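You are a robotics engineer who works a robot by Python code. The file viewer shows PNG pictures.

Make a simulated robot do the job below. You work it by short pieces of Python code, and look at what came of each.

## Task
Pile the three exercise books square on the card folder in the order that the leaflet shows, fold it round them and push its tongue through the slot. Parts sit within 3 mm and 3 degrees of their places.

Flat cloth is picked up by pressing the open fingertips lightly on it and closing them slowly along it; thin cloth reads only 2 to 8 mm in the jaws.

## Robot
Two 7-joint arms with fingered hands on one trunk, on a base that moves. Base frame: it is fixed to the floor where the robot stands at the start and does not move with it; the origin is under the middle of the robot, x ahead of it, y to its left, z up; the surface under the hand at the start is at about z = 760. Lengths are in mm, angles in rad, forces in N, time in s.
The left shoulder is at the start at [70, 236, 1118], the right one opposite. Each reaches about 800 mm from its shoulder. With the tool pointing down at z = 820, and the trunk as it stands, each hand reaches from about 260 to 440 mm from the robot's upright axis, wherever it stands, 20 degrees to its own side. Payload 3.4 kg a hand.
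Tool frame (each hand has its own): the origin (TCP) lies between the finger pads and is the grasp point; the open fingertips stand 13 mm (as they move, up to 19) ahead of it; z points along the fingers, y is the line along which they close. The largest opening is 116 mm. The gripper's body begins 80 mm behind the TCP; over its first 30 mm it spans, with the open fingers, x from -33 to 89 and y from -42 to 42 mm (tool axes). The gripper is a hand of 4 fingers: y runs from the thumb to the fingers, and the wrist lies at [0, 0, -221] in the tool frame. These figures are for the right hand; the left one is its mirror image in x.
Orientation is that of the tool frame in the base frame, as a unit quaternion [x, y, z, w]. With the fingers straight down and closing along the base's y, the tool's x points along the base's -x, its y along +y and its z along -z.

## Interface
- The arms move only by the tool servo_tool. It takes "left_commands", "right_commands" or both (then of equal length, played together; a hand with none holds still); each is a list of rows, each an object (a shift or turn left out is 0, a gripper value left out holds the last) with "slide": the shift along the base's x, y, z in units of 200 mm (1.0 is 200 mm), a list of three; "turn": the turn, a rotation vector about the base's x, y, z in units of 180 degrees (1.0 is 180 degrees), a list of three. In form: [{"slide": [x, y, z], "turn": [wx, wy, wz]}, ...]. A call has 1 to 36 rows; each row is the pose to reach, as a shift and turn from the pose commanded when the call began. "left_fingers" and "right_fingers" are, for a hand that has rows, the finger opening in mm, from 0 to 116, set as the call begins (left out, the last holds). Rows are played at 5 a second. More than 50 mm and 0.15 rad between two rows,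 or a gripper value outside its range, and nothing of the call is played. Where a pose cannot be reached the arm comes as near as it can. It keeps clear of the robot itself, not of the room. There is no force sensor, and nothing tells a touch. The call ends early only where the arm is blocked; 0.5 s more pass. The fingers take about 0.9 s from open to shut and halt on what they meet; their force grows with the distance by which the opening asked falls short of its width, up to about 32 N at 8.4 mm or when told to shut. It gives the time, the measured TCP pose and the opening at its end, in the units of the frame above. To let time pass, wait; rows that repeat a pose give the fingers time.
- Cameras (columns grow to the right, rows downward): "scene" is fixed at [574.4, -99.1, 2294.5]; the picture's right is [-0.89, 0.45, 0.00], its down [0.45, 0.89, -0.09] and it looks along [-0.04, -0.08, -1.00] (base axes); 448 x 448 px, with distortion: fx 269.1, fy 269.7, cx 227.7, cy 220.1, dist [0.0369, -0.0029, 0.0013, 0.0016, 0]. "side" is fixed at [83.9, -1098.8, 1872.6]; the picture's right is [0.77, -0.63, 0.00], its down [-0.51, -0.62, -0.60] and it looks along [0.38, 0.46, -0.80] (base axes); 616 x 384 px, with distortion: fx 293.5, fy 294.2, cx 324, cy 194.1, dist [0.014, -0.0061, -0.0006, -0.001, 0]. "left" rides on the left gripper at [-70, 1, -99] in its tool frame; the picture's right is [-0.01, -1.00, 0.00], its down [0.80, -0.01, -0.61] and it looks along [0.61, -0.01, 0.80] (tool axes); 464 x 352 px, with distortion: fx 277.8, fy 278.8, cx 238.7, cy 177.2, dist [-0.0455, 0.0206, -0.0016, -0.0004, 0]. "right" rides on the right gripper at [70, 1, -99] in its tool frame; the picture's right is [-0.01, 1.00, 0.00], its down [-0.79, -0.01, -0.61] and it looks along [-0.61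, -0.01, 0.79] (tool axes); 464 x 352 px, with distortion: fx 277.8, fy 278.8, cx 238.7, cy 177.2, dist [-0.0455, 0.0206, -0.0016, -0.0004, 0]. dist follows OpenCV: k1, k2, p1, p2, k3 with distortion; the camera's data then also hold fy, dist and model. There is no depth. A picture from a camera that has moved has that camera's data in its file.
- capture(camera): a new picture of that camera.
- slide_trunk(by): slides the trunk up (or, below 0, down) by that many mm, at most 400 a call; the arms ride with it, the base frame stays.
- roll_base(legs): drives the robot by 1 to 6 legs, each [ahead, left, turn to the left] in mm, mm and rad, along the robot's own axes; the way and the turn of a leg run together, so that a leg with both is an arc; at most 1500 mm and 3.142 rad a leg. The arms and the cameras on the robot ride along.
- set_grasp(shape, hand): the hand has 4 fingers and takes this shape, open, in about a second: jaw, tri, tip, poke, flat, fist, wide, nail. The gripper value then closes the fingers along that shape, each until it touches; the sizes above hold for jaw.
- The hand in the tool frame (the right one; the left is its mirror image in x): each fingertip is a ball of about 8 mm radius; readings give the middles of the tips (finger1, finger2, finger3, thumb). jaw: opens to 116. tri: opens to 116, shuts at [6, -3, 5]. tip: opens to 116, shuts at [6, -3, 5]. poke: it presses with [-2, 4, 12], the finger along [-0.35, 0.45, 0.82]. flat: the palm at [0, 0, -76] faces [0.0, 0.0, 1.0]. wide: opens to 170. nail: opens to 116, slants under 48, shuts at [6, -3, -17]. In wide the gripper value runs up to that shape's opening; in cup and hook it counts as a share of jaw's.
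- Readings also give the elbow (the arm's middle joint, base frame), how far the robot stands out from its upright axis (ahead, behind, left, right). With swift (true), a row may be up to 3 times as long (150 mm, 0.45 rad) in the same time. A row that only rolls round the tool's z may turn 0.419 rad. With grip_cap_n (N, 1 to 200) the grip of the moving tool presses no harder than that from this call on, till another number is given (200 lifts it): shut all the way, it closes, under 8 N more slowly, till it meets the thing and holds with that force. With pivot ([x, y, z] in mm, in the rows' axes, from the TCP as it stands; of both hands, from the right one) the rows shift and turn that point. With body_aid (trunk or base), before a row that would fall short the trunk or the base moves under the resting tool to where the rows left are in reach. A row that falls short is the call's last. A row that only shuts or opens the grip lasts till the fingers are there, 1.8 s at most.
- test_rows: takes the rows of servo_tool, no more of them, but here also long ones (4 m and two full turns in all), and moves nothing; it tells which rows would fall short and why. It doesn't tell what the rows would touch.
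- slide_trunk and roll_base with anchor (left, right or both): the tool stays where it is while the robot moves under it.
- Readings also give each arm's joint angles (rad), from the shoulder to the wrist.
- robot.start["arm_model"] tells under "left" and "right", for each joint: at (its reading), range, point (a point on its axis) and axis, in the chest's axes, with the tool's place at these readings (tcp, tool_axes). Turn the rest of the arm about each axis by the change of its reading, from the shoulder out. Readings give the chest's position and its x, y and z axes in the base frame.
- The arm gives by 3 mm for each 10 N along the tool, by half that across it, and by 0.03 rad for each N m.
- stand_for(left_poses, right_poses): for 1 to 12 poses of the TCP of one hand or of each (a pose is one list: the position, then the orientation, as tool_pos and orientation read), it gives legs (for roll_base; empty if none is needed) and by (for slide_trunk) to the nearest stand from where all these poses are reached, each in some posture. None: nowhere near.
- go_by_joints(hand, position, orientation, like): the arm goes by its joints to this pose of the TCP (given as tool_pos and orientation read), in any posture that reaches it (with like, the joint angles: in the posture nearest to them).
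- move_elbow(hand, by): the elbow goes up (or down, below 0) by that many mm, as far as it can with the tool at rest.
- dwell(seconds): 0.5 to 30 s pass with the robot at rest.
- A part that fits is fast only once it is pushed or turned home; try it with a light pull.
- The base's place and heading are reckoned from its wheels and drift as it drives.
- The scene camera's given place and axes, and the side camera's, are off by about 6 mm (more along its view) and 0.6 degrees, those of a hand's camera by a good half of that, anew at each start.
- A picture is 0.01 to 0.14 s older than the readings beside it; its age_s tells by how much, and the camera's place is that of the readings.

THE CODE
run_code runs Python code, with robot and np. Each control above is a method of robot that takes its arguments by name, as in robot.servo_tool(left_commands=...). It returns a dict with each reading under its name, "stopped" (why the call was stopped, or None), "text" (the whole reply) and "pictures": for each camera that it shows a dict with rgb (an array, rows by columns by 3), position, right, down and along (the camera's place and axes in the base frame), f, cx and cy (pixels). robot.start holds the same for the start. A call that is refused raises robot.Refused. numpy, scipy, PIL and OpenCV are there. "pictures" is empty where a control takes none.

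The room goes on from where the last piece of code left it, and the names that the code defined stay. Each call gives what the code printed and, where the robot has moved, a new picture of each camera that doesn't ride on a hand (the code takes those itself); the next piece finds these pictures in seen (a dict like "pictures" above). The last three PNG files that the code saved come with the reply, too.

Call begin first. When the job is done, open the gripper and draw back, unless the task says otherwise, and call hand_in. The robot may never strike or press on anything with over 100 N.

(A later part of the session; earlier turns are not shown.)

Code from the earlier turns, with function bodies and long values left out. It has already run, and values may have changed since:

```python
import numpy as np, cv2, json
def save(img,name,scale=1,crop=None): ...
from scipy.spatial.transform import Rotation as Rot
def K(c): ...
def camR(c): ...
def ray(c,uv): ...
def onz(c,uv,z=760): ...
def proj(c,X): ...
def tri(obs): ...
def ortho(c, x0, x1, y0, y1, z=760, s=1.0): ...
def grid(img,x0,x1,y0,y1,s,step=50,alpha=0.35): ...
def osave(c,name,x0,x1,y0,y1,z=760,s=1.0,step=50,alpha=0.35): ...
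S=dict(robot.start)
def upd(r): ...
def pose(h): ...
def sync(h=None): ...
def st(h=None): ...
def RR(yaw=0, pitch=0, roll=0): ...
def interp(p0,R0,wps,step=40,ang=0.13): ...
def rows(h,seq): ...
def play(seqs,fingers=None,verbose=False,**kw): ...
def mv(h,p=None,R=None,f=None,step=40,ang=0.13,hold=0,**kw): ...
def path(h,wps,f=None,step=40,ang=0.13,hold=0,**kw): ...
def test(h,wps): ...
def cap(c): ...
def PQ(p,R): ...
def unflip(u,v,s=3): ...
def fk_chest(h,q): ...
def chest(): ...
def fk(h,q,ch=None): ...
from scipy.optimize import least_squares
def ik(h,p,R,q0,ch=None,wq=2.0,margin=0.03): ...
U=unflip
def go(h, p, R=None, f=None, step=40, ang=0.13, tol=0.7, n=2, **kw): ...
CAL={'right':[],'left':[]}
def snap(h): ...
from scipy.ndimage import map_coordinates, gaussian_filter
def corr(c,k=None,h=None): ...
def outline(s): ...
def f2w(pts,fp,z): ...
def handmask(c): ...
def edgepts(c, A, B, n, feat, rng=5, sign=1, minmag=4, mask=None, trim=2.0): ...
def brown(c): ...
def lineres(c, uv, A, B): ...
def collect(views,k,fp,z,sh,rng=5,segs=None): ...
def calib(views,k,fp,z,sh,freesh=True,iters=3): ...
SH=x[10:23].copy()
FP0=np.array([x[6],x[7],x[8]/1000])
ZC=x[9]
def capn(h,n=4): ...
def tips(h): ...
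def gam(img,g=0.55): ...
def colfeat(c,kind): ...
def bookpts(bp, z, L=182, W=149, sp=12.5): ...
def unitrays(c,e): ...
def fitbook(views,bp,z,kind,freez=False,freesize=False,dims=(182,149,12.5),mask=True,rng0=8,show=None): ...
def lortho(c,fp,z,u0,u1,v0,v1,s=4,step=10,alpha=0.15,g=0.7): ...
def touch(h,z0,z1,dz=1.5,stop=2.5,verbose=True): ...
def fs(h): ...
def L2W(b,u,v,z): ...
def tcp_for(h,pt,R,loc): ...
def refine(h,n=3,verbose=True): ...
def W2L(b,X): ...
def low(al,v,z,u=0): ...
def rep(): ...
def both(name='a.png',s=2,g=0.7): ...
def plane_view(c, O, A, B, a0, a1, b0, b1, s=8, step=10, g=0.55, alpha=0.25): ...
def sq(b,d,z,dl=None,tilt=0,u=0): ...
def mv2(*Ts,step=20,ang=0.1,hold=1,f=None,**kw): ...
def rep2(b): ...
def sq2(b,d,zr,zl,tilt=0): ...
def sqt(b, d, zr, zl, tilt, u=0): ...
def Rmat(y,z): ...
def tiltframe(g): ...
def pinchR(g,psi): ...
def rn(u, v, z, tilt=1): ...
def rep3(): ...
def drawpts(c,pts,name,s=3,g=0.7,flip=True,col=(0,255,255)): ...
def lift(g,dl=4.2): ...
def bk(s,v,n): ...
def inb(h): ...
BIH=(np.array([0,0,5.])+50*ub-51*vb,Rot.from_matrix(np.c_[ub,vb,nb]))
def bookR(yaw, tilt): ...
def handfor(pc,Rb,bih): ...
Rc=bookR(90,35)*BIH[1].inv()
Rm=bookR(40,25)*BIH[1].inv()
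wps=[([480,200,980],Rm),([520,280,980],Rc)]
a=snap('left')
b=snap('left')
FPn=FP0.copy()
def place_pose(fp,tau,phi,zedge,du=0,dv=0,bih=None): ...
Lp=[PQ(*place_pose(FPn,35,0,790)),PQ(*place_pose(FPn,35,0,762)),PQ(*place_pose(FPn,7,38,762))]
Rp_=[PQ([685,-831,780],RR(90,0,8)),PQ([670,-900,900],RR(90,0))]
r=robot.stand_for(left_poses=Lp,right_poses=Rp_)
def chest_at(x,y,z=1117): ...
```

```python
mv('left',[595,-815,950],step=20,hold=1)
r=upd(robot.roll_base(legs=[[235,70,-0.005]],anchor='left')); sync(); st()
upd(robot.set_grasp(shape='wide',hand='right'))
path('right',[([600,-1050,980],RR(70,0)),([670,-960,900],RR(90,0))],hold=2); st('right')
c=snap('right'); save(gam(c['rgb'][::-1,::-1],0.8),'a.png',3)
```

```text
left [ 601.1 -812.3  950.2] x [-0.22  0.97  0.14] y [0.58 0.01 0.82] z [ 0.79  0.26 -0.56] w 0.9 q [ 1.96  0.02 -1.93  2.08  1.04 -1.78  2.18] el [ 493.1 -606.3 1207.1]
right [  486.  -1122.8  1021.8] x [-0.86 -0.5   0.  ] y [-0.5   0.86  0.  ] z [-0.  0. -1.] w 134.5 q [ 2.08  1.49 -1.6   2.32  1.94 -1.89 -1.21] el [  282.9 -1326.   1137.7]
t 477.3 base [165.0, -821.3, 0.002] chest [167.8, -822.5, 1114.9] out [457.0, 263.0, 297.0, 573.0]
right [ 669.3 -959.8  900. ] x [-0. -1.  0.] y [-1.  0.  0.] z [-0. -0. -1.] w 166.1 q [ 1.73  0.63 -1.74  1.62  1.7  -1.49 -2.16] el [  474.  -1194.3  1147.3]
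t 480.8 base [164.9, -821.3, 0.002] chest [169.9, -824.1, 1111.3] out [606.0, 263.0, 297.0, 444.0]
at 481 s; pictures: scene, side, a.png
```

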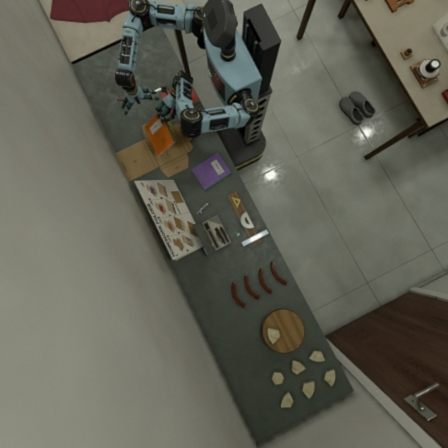

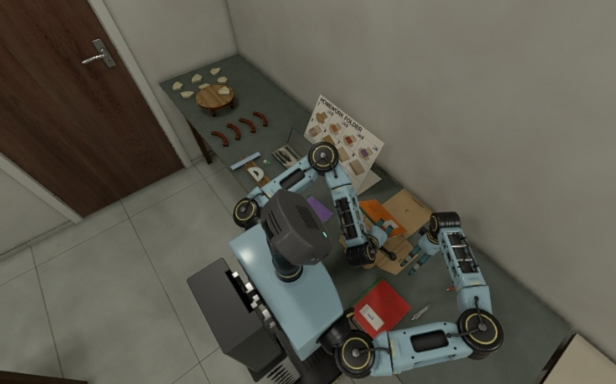

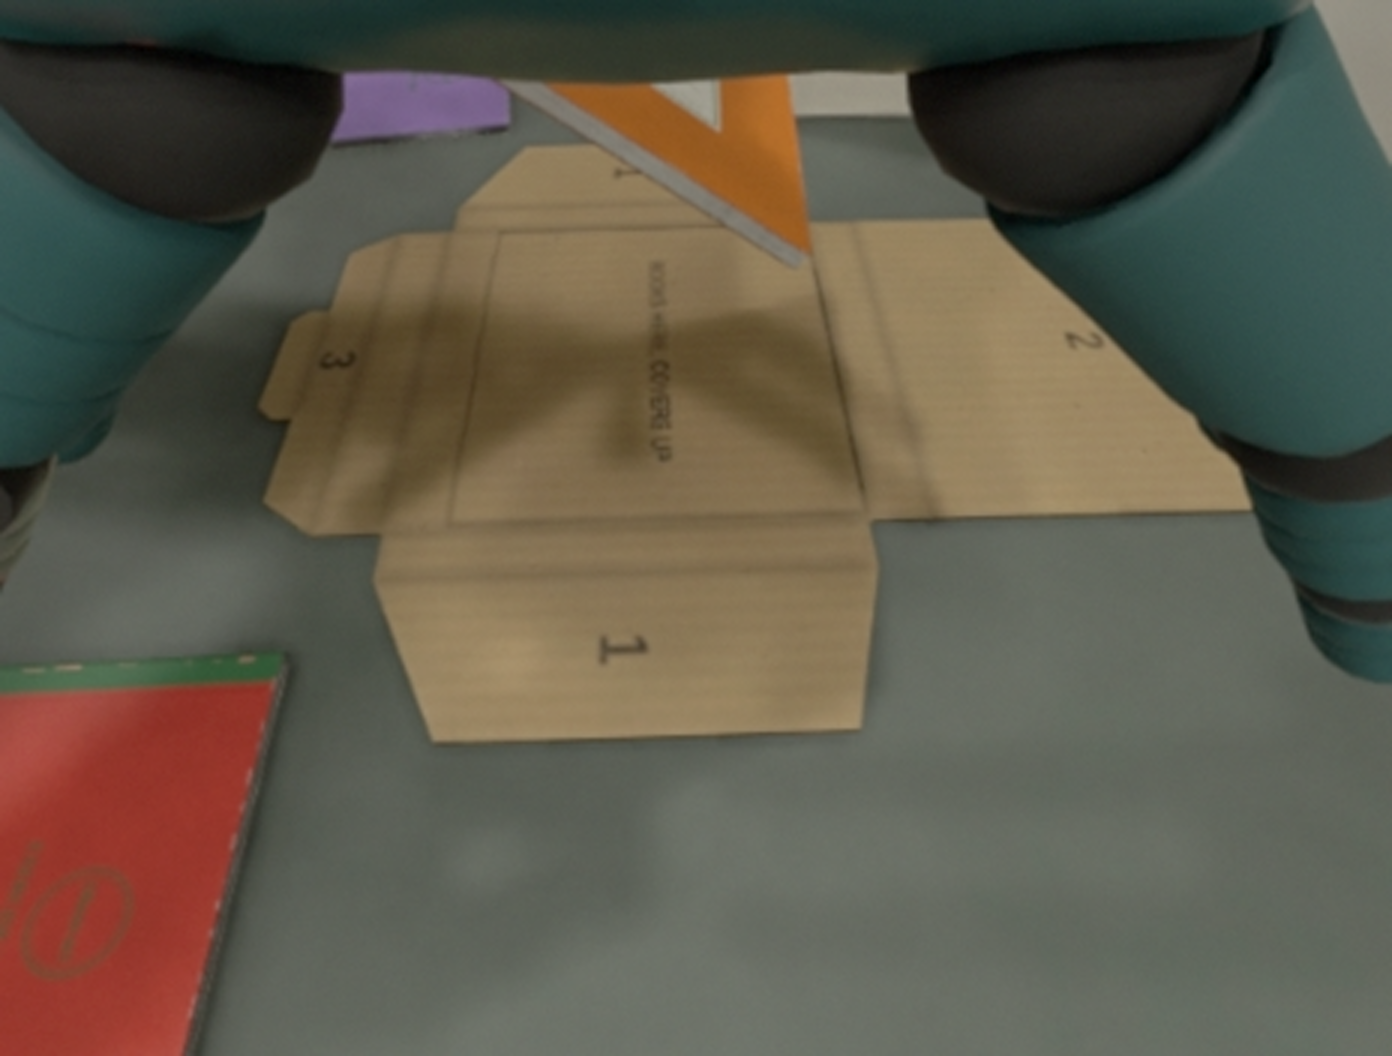

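```python
def fitfolder(views,fp,z,segs=None,freez=True,rng0=7,mask=True,show=None,feat=None):
    x=np.r_[fp[0],fp[1],fp[2]*100,z]; z0=z
    cs=[corr(c) for c in views]; OL=outline(SH)
    for it in range(3):
        O=f2w(OL,[x[0],x[1],x[2]/100],x[3]); obs=[]
        for c in cs:
            ft=(feat or brown)(c); m=handmask(c) if mask else None
            for i in (range(len(O)) if segs is None else segs):
                A_,B_=O[i],O[(i+1)%len(O)]
                e=edgepts(c,A_,B_,int(max(3,np.linalg.norm(B_-A_)/6)),ft,rng0 if it==0 else 3,0,5,m)
                if len(e): obs.append((c,i,unitrays(c,e),e))
        def res(x):
            O=f2w(OL,[x[0],x[1],x[2]/100],x[3])
            return np.r_[np.concatenate([lineres(c,d,O[i],O[(i+1)%len(O)]) for c,i,d,e in obs]),(x[3]-z0)*(0.05 if freez else 50)]
        s=least_squares(res,x,loss='soft_l1',f_scale=0.4); x=s.x
    print('folder',x[:2],'yaw',round(np.degrees(x[2]/100),2),'z',round(x[3],2),'n',len(s.fun),'med',np.median(np.abs(s.fun)).round(2))
    if show:
        ims=[]
        for c in cs:
            im=cv2.resize(gam(c['rgb'],0.75),None,fx=2,fy=2,interpolation=cv2.INTER_CUBIC)
            for cc,i,d,e in obs:
                if cc is c:
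                    for u,v in e: cv2.circle(im,(int(u*2+1),int(v*2+1)),1,(0,255,255),-1)
            ims.append(im[::-1,::-1])
        save(np.hstack(ims),show)
    return np.array([x[0],x[1],x[2]/100]),x[3]
cc=onz(corr(c),[U(872,521),U(382,534)],763); print(cc)
d=cc[0]-cc[1]; yaw=np.arctan2(d[1],d[0]); g0=np.array([cc[0,0]-93.5*np.sin(yaw),cc[0,1]+93.5*np.cos(yaw),yaw])
FPn,ZCn=fitfolder([c],g0,763)
ims=[lortho(corr(v),FP0,ZC,-235,40,-125,125,3.6) for v in (CAL['right'][0],CAL['right'][7])]
save(np.hstack(ims),'a.png')
# line profiles of the printed frame and creases
for v in (CAL['right'][0],CAL['right'][7],CAL['right'][2]):
    im=lortho(corr(v),FP0,ZC,-235,40,-125,125,4,step=0).astype(float).mean(2)
    us=np.arange(40,-235,-0.25); vs=np.arange(125,-125,-0.25)
    from scipy.signal import find_peaks
    pu=im[:,(np.abs(vs)<30)].mean(1); pv=im[(us<-100)&(us>-140)].mean(0)
    hp=lambda p:gaussian_filter(p,24)-gaussian_filter(p,2)
    print('u',us[find_peaks(hp(pu),prominence=2.5)[0]],'v',vs[find_peaks(hp(pv),prominence=2.5)[0]])
```

```text
[[ 744.09 -849.33  763.  ]
 [ 565.97 -853.48  763.  ]]
folder [ 740.21 -755.47] yaw 1.41 z 763.76 n 161 med 0.13
u [  24.25    0.5   -52.    -74.25 -140.   -152.5  -178.   -203.25 -224.5 ] v [ 113.     92.25   72.25   10.75  -42.75  -66.    -91.   -103.   -113.75]
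u [  23.75    0.    -30.25  -74.5  -113.   -152.5  -178.   -202.5  -214.75] v [ 112.75   91.75   71.75   18.25  -34.75  -90.5  -113.25]
u [  22.75   -1.25  -32.5   -76.   -125.75 -154.   -179.25 -204.25 -226.  ] v [ 113.     92.25   72.25   26.75  -27.25  -42.75  -65.5   -90.5  -108.75]
at 481 s; pictures: a.png
```

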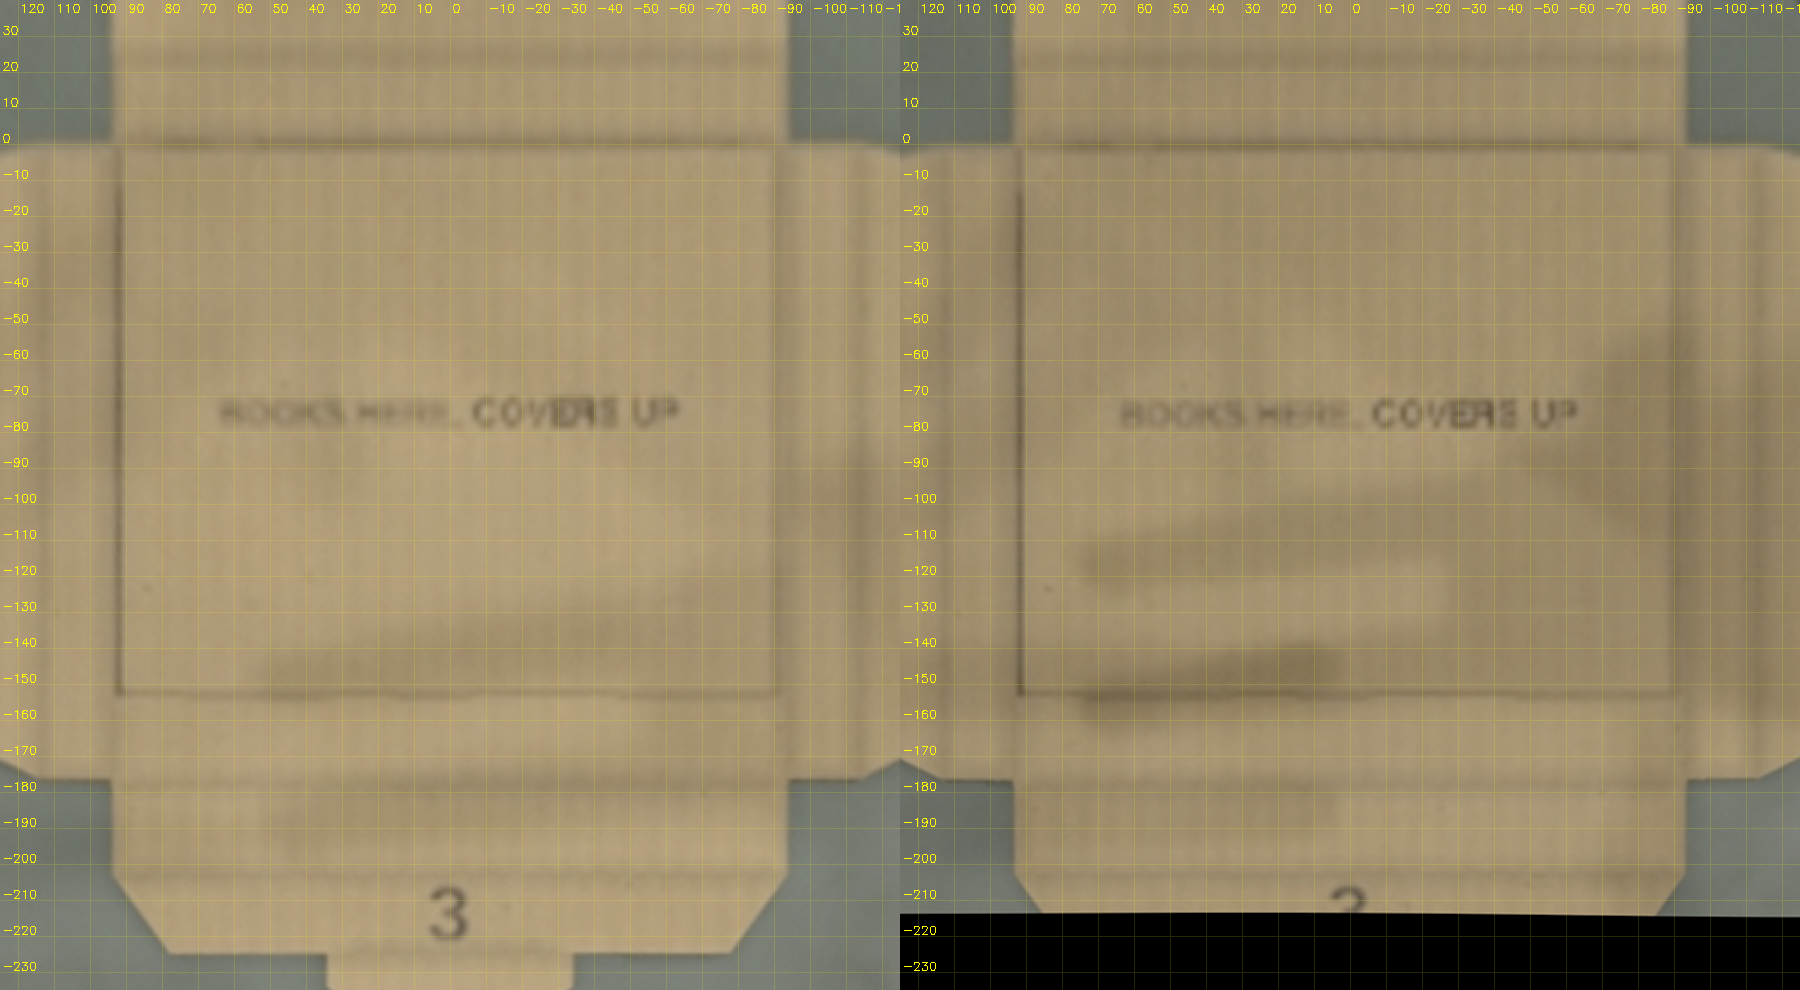

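```python
def book3(pc,Rb,L=183.5,W=151.3,sp=11,t=2.85):
    loc=np.array([(L/2,W/2-sp,t),(L/2,-W/2,t),(-L/2,-W/2,t),(-L/2,W/2-sp,t)])
    return pc+Rb.apply(loc)
def fitbook3(views,pc,Rb,kind,rng0=10,mask=True,show=None,prior=(0.1,0.02),sides=(0,1,2,3),**dims):
    cs=[corr(c) for c in views]; x=np.zeros(6)
    G=lambda x:book3(pc+x[:3],Rot.from_rotvec(x[3:]/100)*Rb,**dims)
    for it in range(4):
        O=G(x); obs=[]
        for c in cs:
            ft=colfeat(c,kind); m=handmask(c) if mask else None
            for i in sides:
                e=edgepts(c,O[i],O[(i+1)%4],25,ft,rng0 if it==0 else 3.5,0,6,m,trim=3)
                if len(e): obs.append((c,i,unitrays(c,e),e))
        def res(x):
            O=G(x); return np.r_[np.concatenate([lineres(c,d,O[i],O[(i+1)%4]) for c,i,d,e in obs]),x[:3]*prior[0],x[3:]*prior[1]]
        s=least_squares(res,x,loss='soft_l1',f_scale=0.4); x=s.x
    print('shift',x[:3],'rot deg',np.degrees(x[3:]/100),'n',[len(o[2]) for o in obs],'med',np.median(np.abs(s.fun)).round(2))
    if show:
        ims=[]
        for c in cs:
            im=cv2.resize(gam(c['rgb'],0.8),None,fx=3,fy=3,interpolation=cv2.INTER_CUBIC)
            for cc,i,d,e in obs:
                if cc is c:
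                    for u,v in e: cv2.circle(im,(int(u*3+1.5),int(v*3+1.5)),2,(0,255,255),-1)
            for u,v in proj(c,G(x)): cv2.circle(im,(int(u*3+1.5),int(v*3+1.5)),4,(0,0,255),1)
            ims.append(im[::-1,::-1])
        save(np.hstack(ims),show)
    return pc+x[:3],Rot.from_rotvec(x[3:]/100)*Rb
def held(h,bih):
    p,R=pose(h); return p+R.apply(bih[0]),R*bih[1]
mv('left',*place_pose(FPn,35,0,778),step=15,hold=2); refine('left'); st('left')
go('right',[720,-890,900],RR(95,0),n=0)
c=snap('right')
pc,Rb=fitbook3([c],*held('left',BIH),'orange',show='a.png')
f2,z2=fitfolder([c],FPn,ZCn)
```

```text
offset [-0.06  0.66 -1.01] sd [0.19 0.38 0.75] rot [-0.03  0.   -0.  ]
left [ 633.7 -809.   855.3] x [-0.24  0.96  0.15] y [0.57 0.02 0.82] z [ 0.78  0.28 -0.55] w 1.2 q [ 1.77 -0.07 -2.15  1.89  0.86 -1.66  2.25] el [ 505.4 -625.6 1156.7]
t 484.9 base [164.9, -821.3, 0.002] chest [170.0, -822.0, 1116.0] out [606.0, 263.0, 296.0, 444.0]
shift [-0.99 -2.4   4.8 ] rot deg [ 0.85  0.21 -1.93] n [21, 25, 25, 13] med 0.06
folder [ 739.51 -755.34] yaw 1.38 z 763.36 n 139 med 0.09
at 486 s; pictures: scene, side, a.png
```

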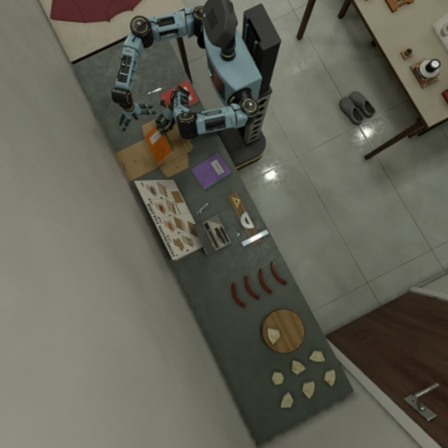

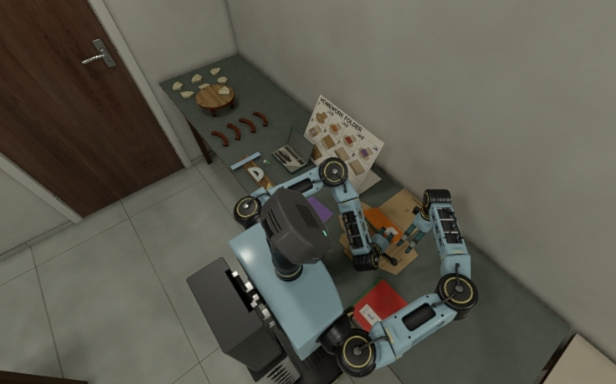

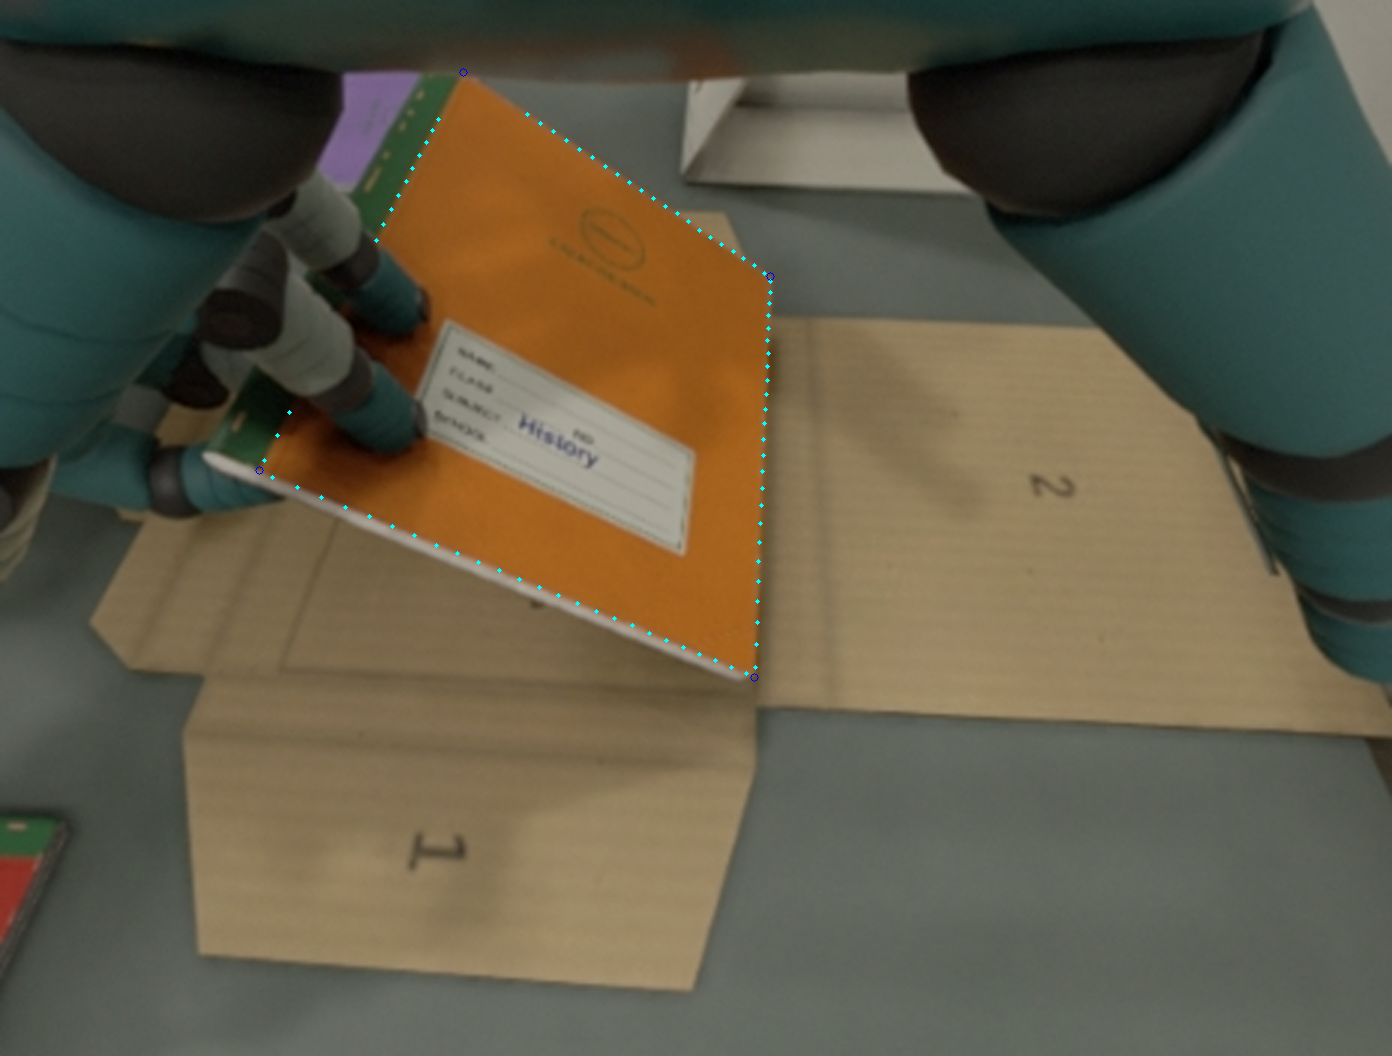

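```python
c1=c; FPn,ZCn=f2,z2
go('right',[760,-860,900],RR(130,0),n=0); c2=snap('right')
f3,z3=fitfolder([c1,c2],FPn,ZCn)
for L_,W_ in((182,150.2),(183,151),(184,151.8),(185,152.6)):
    print(L_,end=' '); p2,R2=fitbook3([c1,c2],pc,Rb,'orange',L=L_,W=W_,rng0=6,show='a.png')
    p,R=pose('left'); print('   pinch point in book',R2.inv().apply(p+R.apply([0,0.9,4.3])-p2),'corners',W2L(f3,book3(p2,R2,L_,W_,t=-2.85)[1:3]).ravel())
```

```text
!! off right [-4.2 -4.   0.2] 4.4
time: 487.8
left_tool_pos: [634.1, -808.7, 854.9]
left_orientation: [0.571, 0.671, 0.409, 0.238]
left_gripper_width: 1.2
left_shape: jaw
left_fingertips: [[-19.4, 7.8, 3.5], [19.7, 9.1, 3.9], [19.3, -5.7, 4.0], [-17.6, -7.0, 4.7]]
left_joint angles: [1.791, -0.058, -2.136, 1.899, 0.874, -1.663, 2.246]
left_elbow: [503.1, -621.6, 1152.9]
right_tool_pos: [755.8, -864.0, 900.2]
right_orientation: [0.89, -0.457, -0.001, -0.001]
right_gripper_width: 166.4
right_shape: wide
right_fingertips: [[19.1, 93.8, -12.4], [-19.1, 93.6, -12.7], [-18.9, -91.9, -11.7], [18.5, -92.5, -12.1]]
right_joint angles: 
folder [ 739.89 -754.87] yaw 1.28 z 763.55 n 275 med 0.46
182 shift [0.23 0.03 0.53] rot deg [ 0.34 -0.36 -0.29] n [21, 25, 25, 13, 22, 25, 25, 16] med 0.6
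   pinch point in book [-48.75  46.82  -0.72] corners [  1.08  87.11 784.99  -5.53 -94.73 781.33]
183 shift [ 0.07  0.76 -0.17] rot deg [ 0.25 -0.2  -0.24] n [21, 25, 25, 13, 22, 25, 25, 16] med 0.53
   pinch point in book [-49.46  47.08  -0.25] corners [  1.07  88.33 783.75  -5.4  -94.52 780.35]
184 shift [-0.12  1.51 -0.9 ] rot deg [ 0.17 -0.06 -0.18] n [21, 25, 25, 13, 22, 25, 25, 16] med 0.41
   pinch point in book [-50.2   47.33   0.28] corners [  1.05  89.58 782.54  -5.29 -94.28 779.39]
185 shift [-0.39  2.31 -1.64] rot deg [ 0.09  0.01 -0.15] n [21, 25, 25, 13, 22, 25, 25, 16] med 0.3
   pinch point in book [-51.    47.52   0.92] corners [  1.03  90.86 781.36  -5.24 -94.02 778.46]
at 488 s; pictures: scene, side
```

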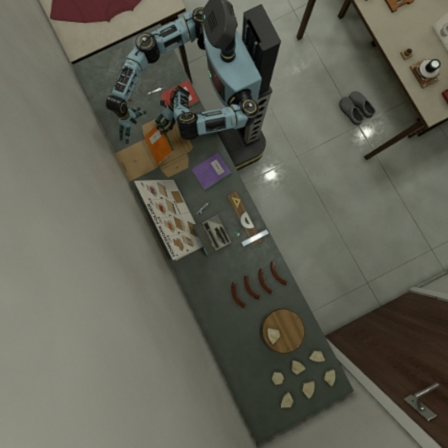

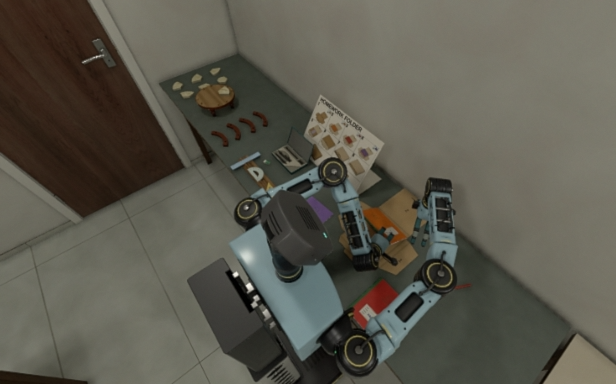

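```python
sync('right'); go('right',[720,-890,900],RR(92,0),n=0)
ZB=1.8   # the hand cameras read heights this much above the touch heights
c=snap('right'); FPn,ZCn=fitfolder([c],FPn,ZCn)
pc,Rb=fitbook3([c],pc,Rb,'orange',rng0=6,L=184,W=151.7)
p,R=pose('left'); BIH=(R.inv().apply(pc-np.array([0,0,ZB])-p),R.inv()*Rb); print(BIH[0],BIH[1].as_euler('xyz',degrees=True))
mv('left',*place_pose(FPn,35,0,766,du=0.8),step=5,hold=2)
def chk(kind='orange',h='left',show='a.png',L=184,W=151.7,guess=None,**kw):
    c=snap('right')
    pc,Rb=fitbook3([c],*(guess or held(h,BIH)),kind,rng0=7,L=L,W=W,show=show,**kw)
    cs=pc+Rb.apply([(L/2,W/2,-2.85),(L/2,-W/2,-2.85),(-L/2,-W/2,-2.85),(-L/2,W/2,-2.85)])
    print('underside corners in folder frame',W2L(FPn,cs).round(1).tolist()); return pc,Rb
pc,Rb=chk()
```

```text
folder [ 739.58 -754.9 ] yaw 1.14 z 763.08 n 142 med 0.11
shift [-0.19  0.93 -0.87] rot deg [-0.06 -0.   -0.14] n [21, 25, 25, 13] med 0.06
[34.22  1.17 65.29] [-90.45 -16.33   1.96]
shift [-1.25 -0.73  3.9 ] rot deg [ 0.06 -0.03  0.48] n [25, 25, 25, 17] med 0.07
underside corners in folder frame [[-125.8, 90.9, 856.7], [-1.6, 90.9, 769.6], [-1.7, -93.1, 769.5], [-125.9, -93.1, 856.5]]
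at 490 s; pictures: scene, side, a.png
```

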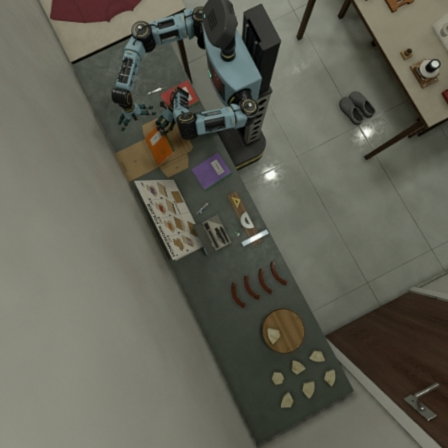

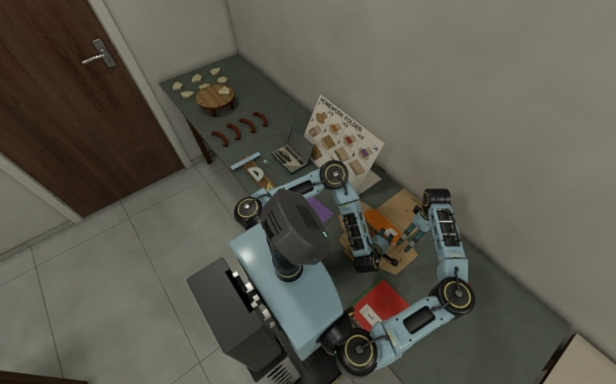

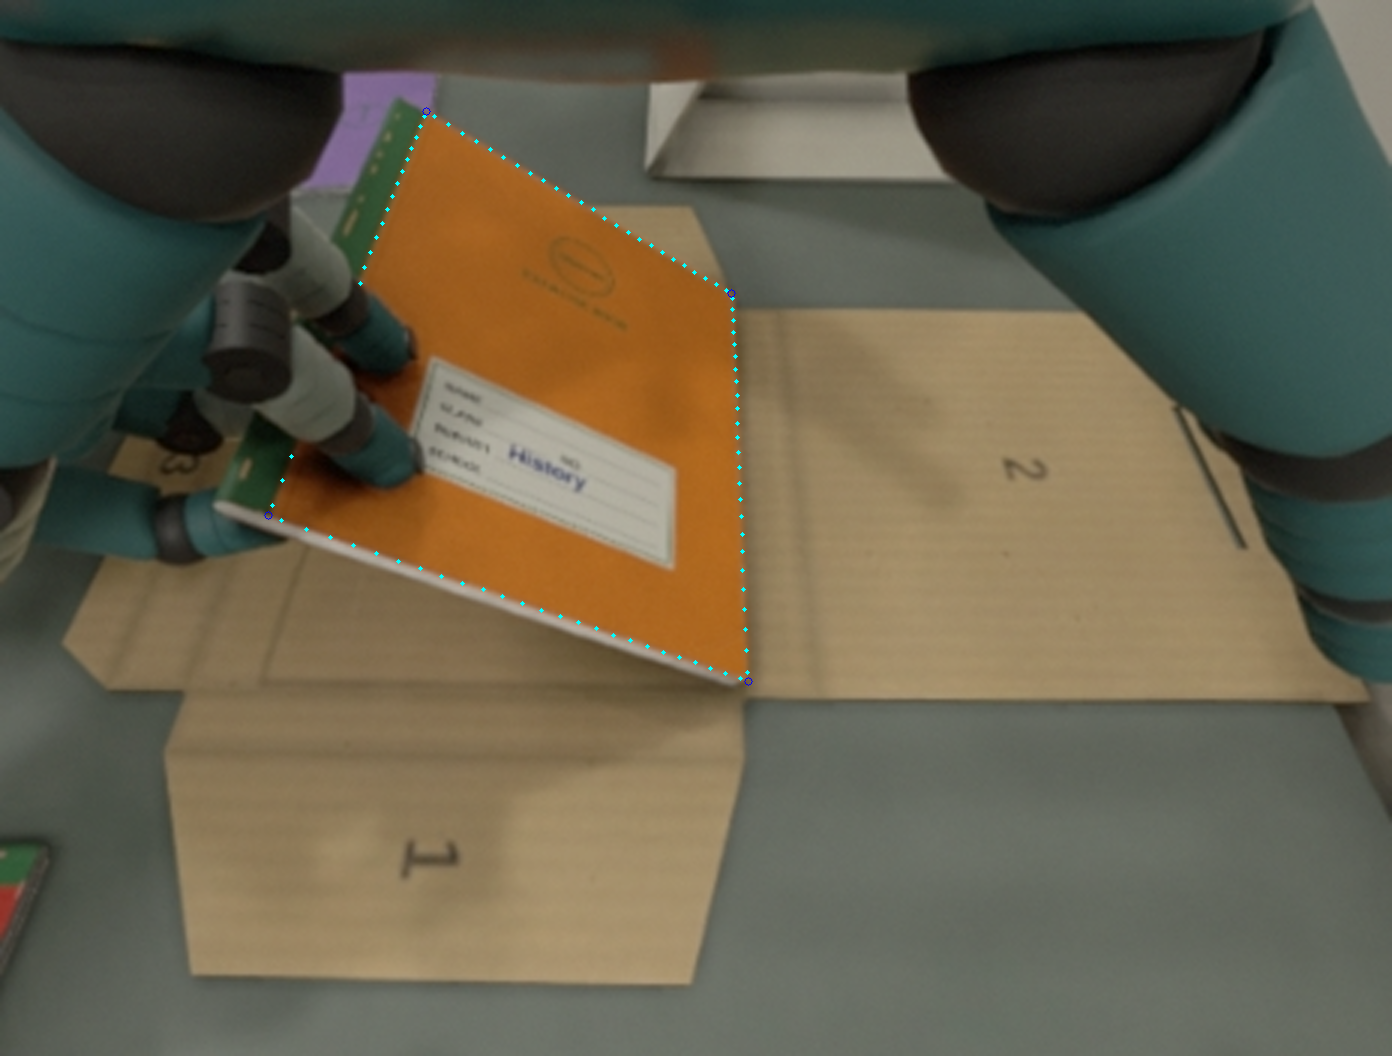

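```python
du,dv,ze=1.6,1.0,759.8
mv('left',*place_pose(FPn,35,0,ze,du,dv),step=3,hold=1,f=0,grip_cap_n=10); fs('left')
path('left',[place_pose(FPn,t,(35-t)*1.2,ze,du,dv) for t in (32,29,26,23,20)],step=8,hold=1); fs('left')
Rb=bookR(90+np.degrees(FPn[2]),20); M=Rb.as_matrix()
def bguess(tau,zed=763.2,u=-0.8):
    Rb=bookR(90+np.degrees(FPn[2]),tau); M=Rb.as_matrix()
    return f2w([(u,0)],FPn,zed)[0]+75.7*M[:,1]+2.85*M[:,2],Rb
pc,Rb=chk(guess=bguess(20),show=None)
path('left',[place_pose(FPn,t,(35-t)*1.2,ze,du,dv) for t in (17,14,12,10)],step=8,hold=1); fs('left')
pc,Rb=chk(guess=bguess(10))
```

```text
left tcp [ 635.9 -806.4  836.2] cmd [ 637.12 -807.16  836.31] w 0.7 tipz [838.94 844.12 831.31 823.78] ft [ 9.2  4.2 10.1  5.1 -5.4  5.4 -8.6  5. ]
left tcp [ 621.8 -807.1  807.9] cmd [ 621.6  -807.35  808.26] w 0.4 tipz [811.36 814.12 800.5  796.44] ft [ 8.4  3.1  9.2  4.  -7.   5.3 -8.7  5.4]
shift [ 0.43 -0.4  -0.07] rot deg [-0.21 -0.42  0.08] n [25, 25, 25, 17] med 0.07
underside corners in folder frame [[-143.1, 91.6, 814.1], [-0.2, 91.6, 763.2], [0.1, -92.4, 763.9], [-142.8, -92.4, 814.8]]
left tcp [ 615.5 -806.9  789.9] cmd [ 615.55 -807.31  787.71] w 1.7 tipz [793.05 794.87 781.12 778.9 ] ft [  6.9   2.7   9.2   4.   -8.    4.8 -10.    4.5]
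shift [ 0.09 -0.32  0.57] rot deg [-0.26  0.12 -0.2 ] n [25, 25, 25, 18] med 0.07
underside corners in folder frame [[-149.6, 92.0, 789.8], [-0.3, 91.3, 763.2], [-0.9, -92.7, 764.0], [-150.3, -92.0, 790.7]]
at 495 s; pictures: scene, side, a.png
```

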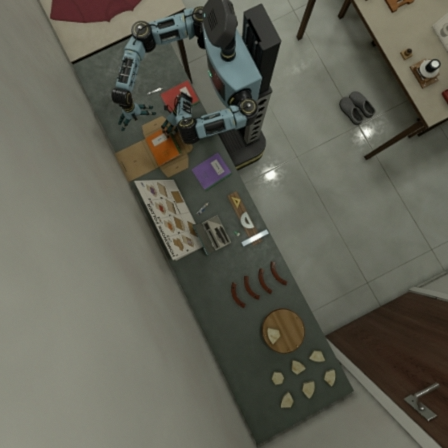

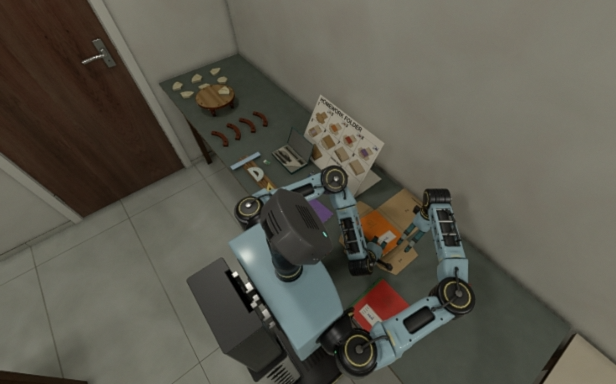

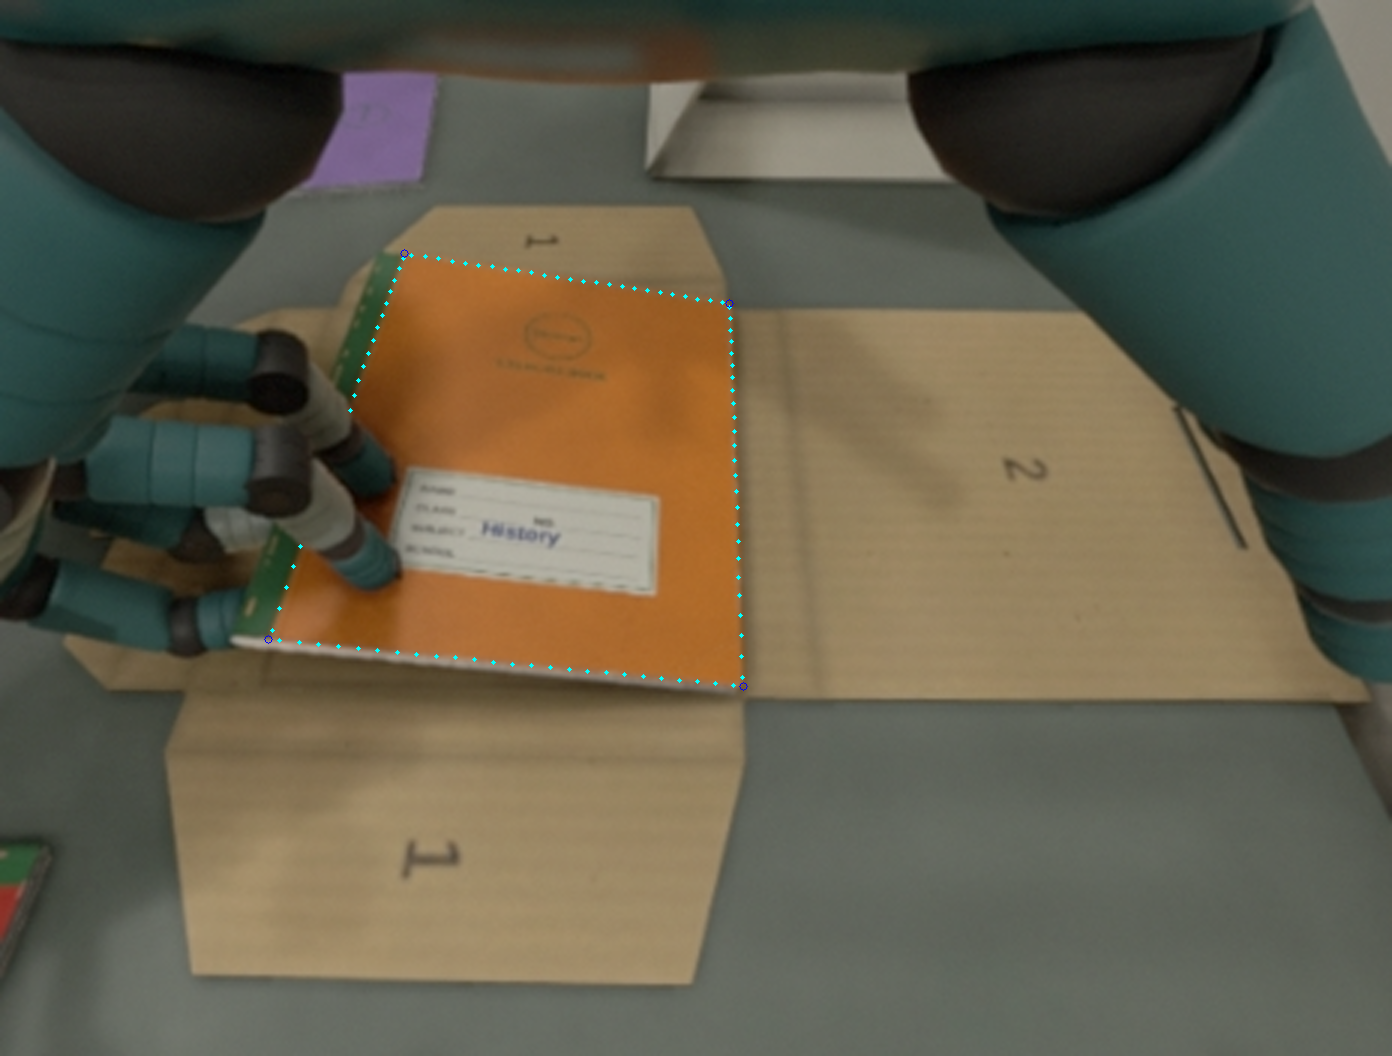

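```python
path('left',[place_pose(FPn,t,31.5,ze,du,dv) for t in (8.5,7)],step=8,hold=1); fs('left')
pc,Rb=chk(guess=bguess(7),show=None)
upd(robot.set_grasp(shape='jaw',hand='right'))
fy=np.degrees(FPn[2])
def holder(u,v,z,tilt=12,y0=-38):
    R=RR(90+fy,0,tilt); return f2w([(u,v)],FPn,z)[0]-R.apply([0,y0,5]),R
mv('right',*holder(-9,-30,830),f=60,step=20,hold=3); refine('right')
mv('right',*holder(-9,-30,785),step=10,hold=1); fs('right')
def press(h,fn,z0,z1,dz=1.0,idx=(2,3),stop=1.2):
    base=None
    for z in np.arange(z0,z1-0.01,-dz):
        mv(h,*fn(z),step=4,hold=1)
        t=tips(h)[list(idx),2]; e=t.mean()-z
        print(round(z,1),t,'e',round(e,1),'ft',np.array(S[h+'_fingertips'])[list(idx),1:].ravel())
    return z
press('right',lambda z:holder(-9,-30,z),781,777,1)
a,b=both()
```

```text
left tcp [ 613.3 -806.2  782.8] cmd [ 614.34 -807.32  781.23] w 1.8 tipz [787.62 787.7  773.66 772.03] ft [  8.3   2.6   9.2   4.   -8.    4.8 -10.    4.5]
shift [ 0.2  -0.03  0.95] rot deg [-0.25  0.53 -0.27] n [25, 25, 25, 18] med 0.06
underside corners in folder frame [[-150.5, 92.3, 782.9], [-0.1, 91.6, 763.1], [-1.0, -92.4, 763.8], [-151.4, -91.7, 783.7]]
offset [-0.82  0.09 -1.56] sd [0.05 0.36 0.05] rot [-0.1  -0.23  0.26]
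right tcp [ 694.9 -788.5  799.5] cmd [ 695.05 -785.79  797.79] w 59.3 tipz [802.39 802.67 787.35 788.01] ft [ 37.    4.9  38.2   4.8 -38.7   4.2 -37.3   3.9]
781.0 [783.35 784.01] e 2.7 ft [-38.7   4.2 -37.3   3.9]
780.0 [781.17 781.89] e 1.5 ft [-38.7   4.2 -37.3   3.9]
779.0 [781.37 782.09] e 2.7 ft [-38.7   4.2 -37.3   3.9]
778.0 [781.25 781.91] e 3.6 ft [-38.7   4.2 -37.3   3.9]
777.0 [779.27 779.98] e 2.6 ft [-38.7   4.2 -37.3   3.9]
at 505 s; pictures: scene, side, a.png
```

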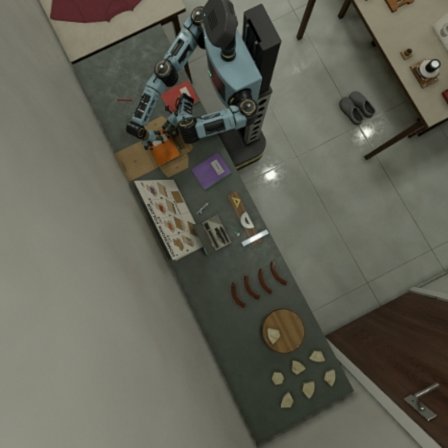

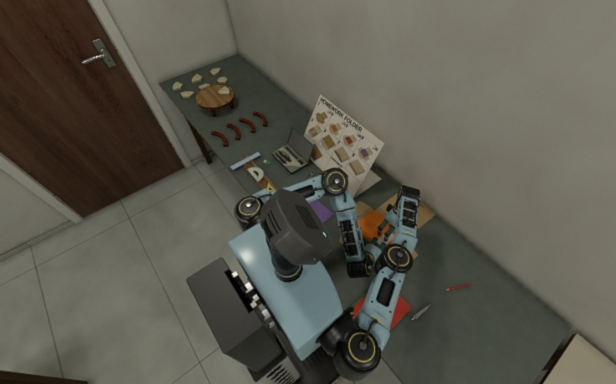

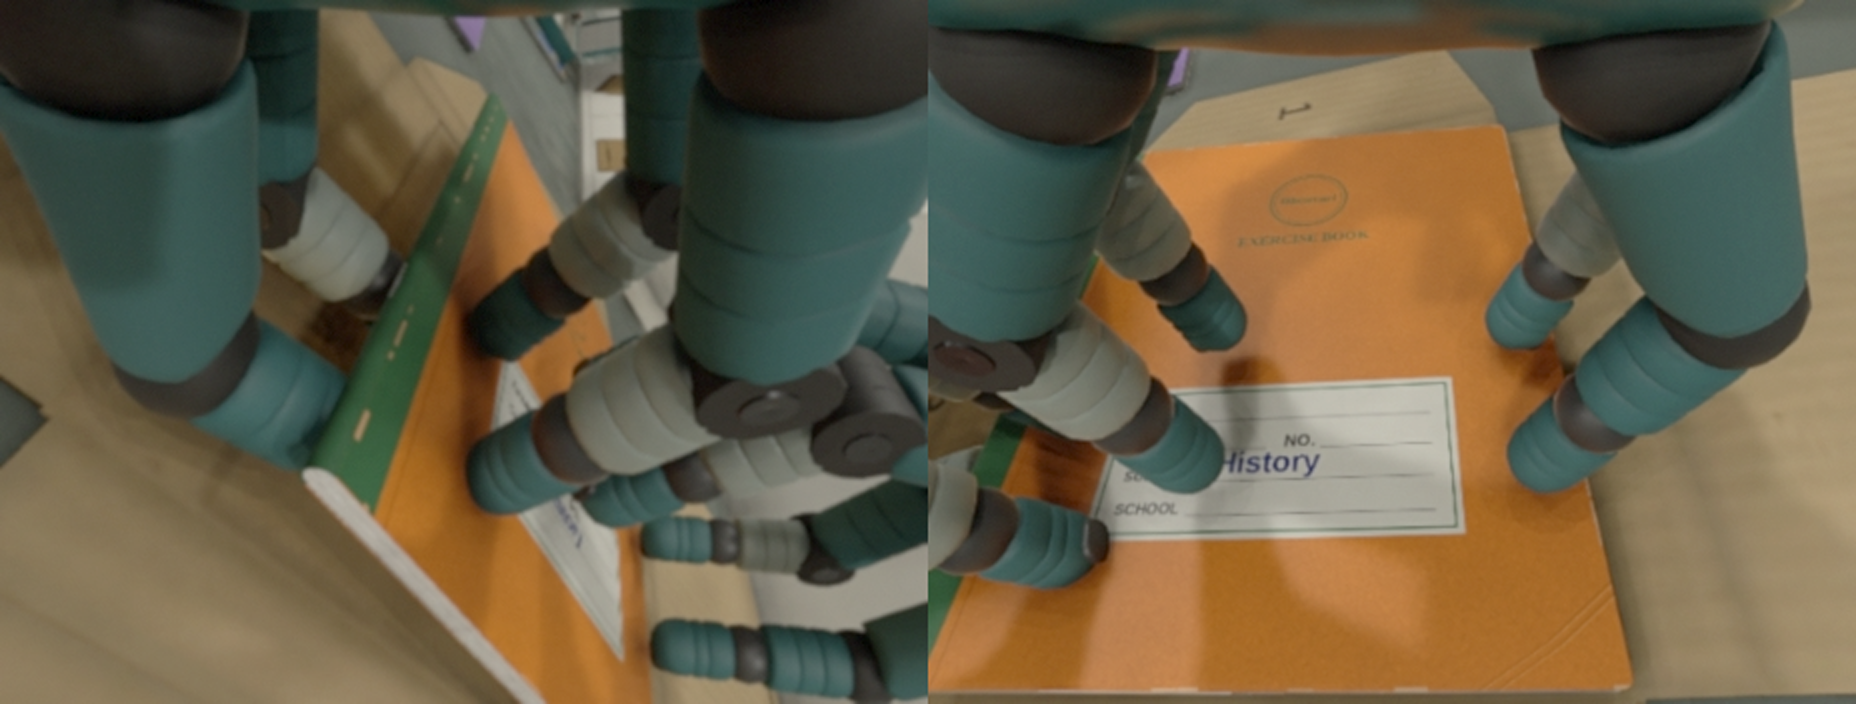

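```python
st('right'); print(S['text'][-700:])
press('right',lambda z:holder(-9,-30,z),776,773,1)
a,b=both()
```

```text
right [ 694.4 -787.6  791.5] x [ 0.02 -1.    0.  ] y [-0.98 -0.02  0.21] z [-0.21 -0.01 -0.98] w 59.3 q [ 1.36 -0.31 -1.54  0.34  1.53 -1.58 -2.52] el [ 484.8 -948.4 1059.3]
t 505.4 base [164.9, -821.3, 0.002] chest [167.9, -820.8, 1112.0] out [630.0, 263.0, 298.0, 302.0]
, 2.463]
left_elbow: [505.4, -625.7, 1103.0]
right_tool_pos: [694.4, -787.6, 791.5]
right_orientation: [0.711, -0.695, -0.072, 0.076]
right_gripper_width: 59.3
right_shape: jaw
right_fingertips: [[18.7, 37.0, 4.9], [-19.1, 38.2, 4.8], [-18.9, -38.7, 4.2], [19.7, -37.3, 3.9]]
right_joint angles: [1.363, -0.307, -1.536, 0.335, 1.531, -1.583, -2.515]
right_elbow: [484.8, -948.4, 1059.3]
right joints allow a turn about the tool's z of: [0.873, -0.524]
trunk travel left (down, up): [-619.0, 321.0]
robot x, y, heading: [164.9, -821.3, 0.002]
stands out: [630.0, 263.0, 298.0, 302.0]
chest position: [167.9, -820.8, 1112.0]
chest axes: [[1.0, 0.0055, -0.0026], [-0.0055, 1.0, 0.0], [0.0026, 0.0, 1.0]]
776.0 [777.97 778.69] e 2.3 ft [-38.7   4.2 -37.3   3.9]
775.0 [778.65 779.31] e 4.0 ft [-38.7   4.2 -37.3   3.9]
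774.0 [779.07 779.01] e 5.0 ft [-39.    3.4 -37.3   3.9]
773.0 [778.74 778.81] e 5.8 ft [-36.8   4.  -37.3   3.9]
at 508 s; pictures: scene, side, a.png
```

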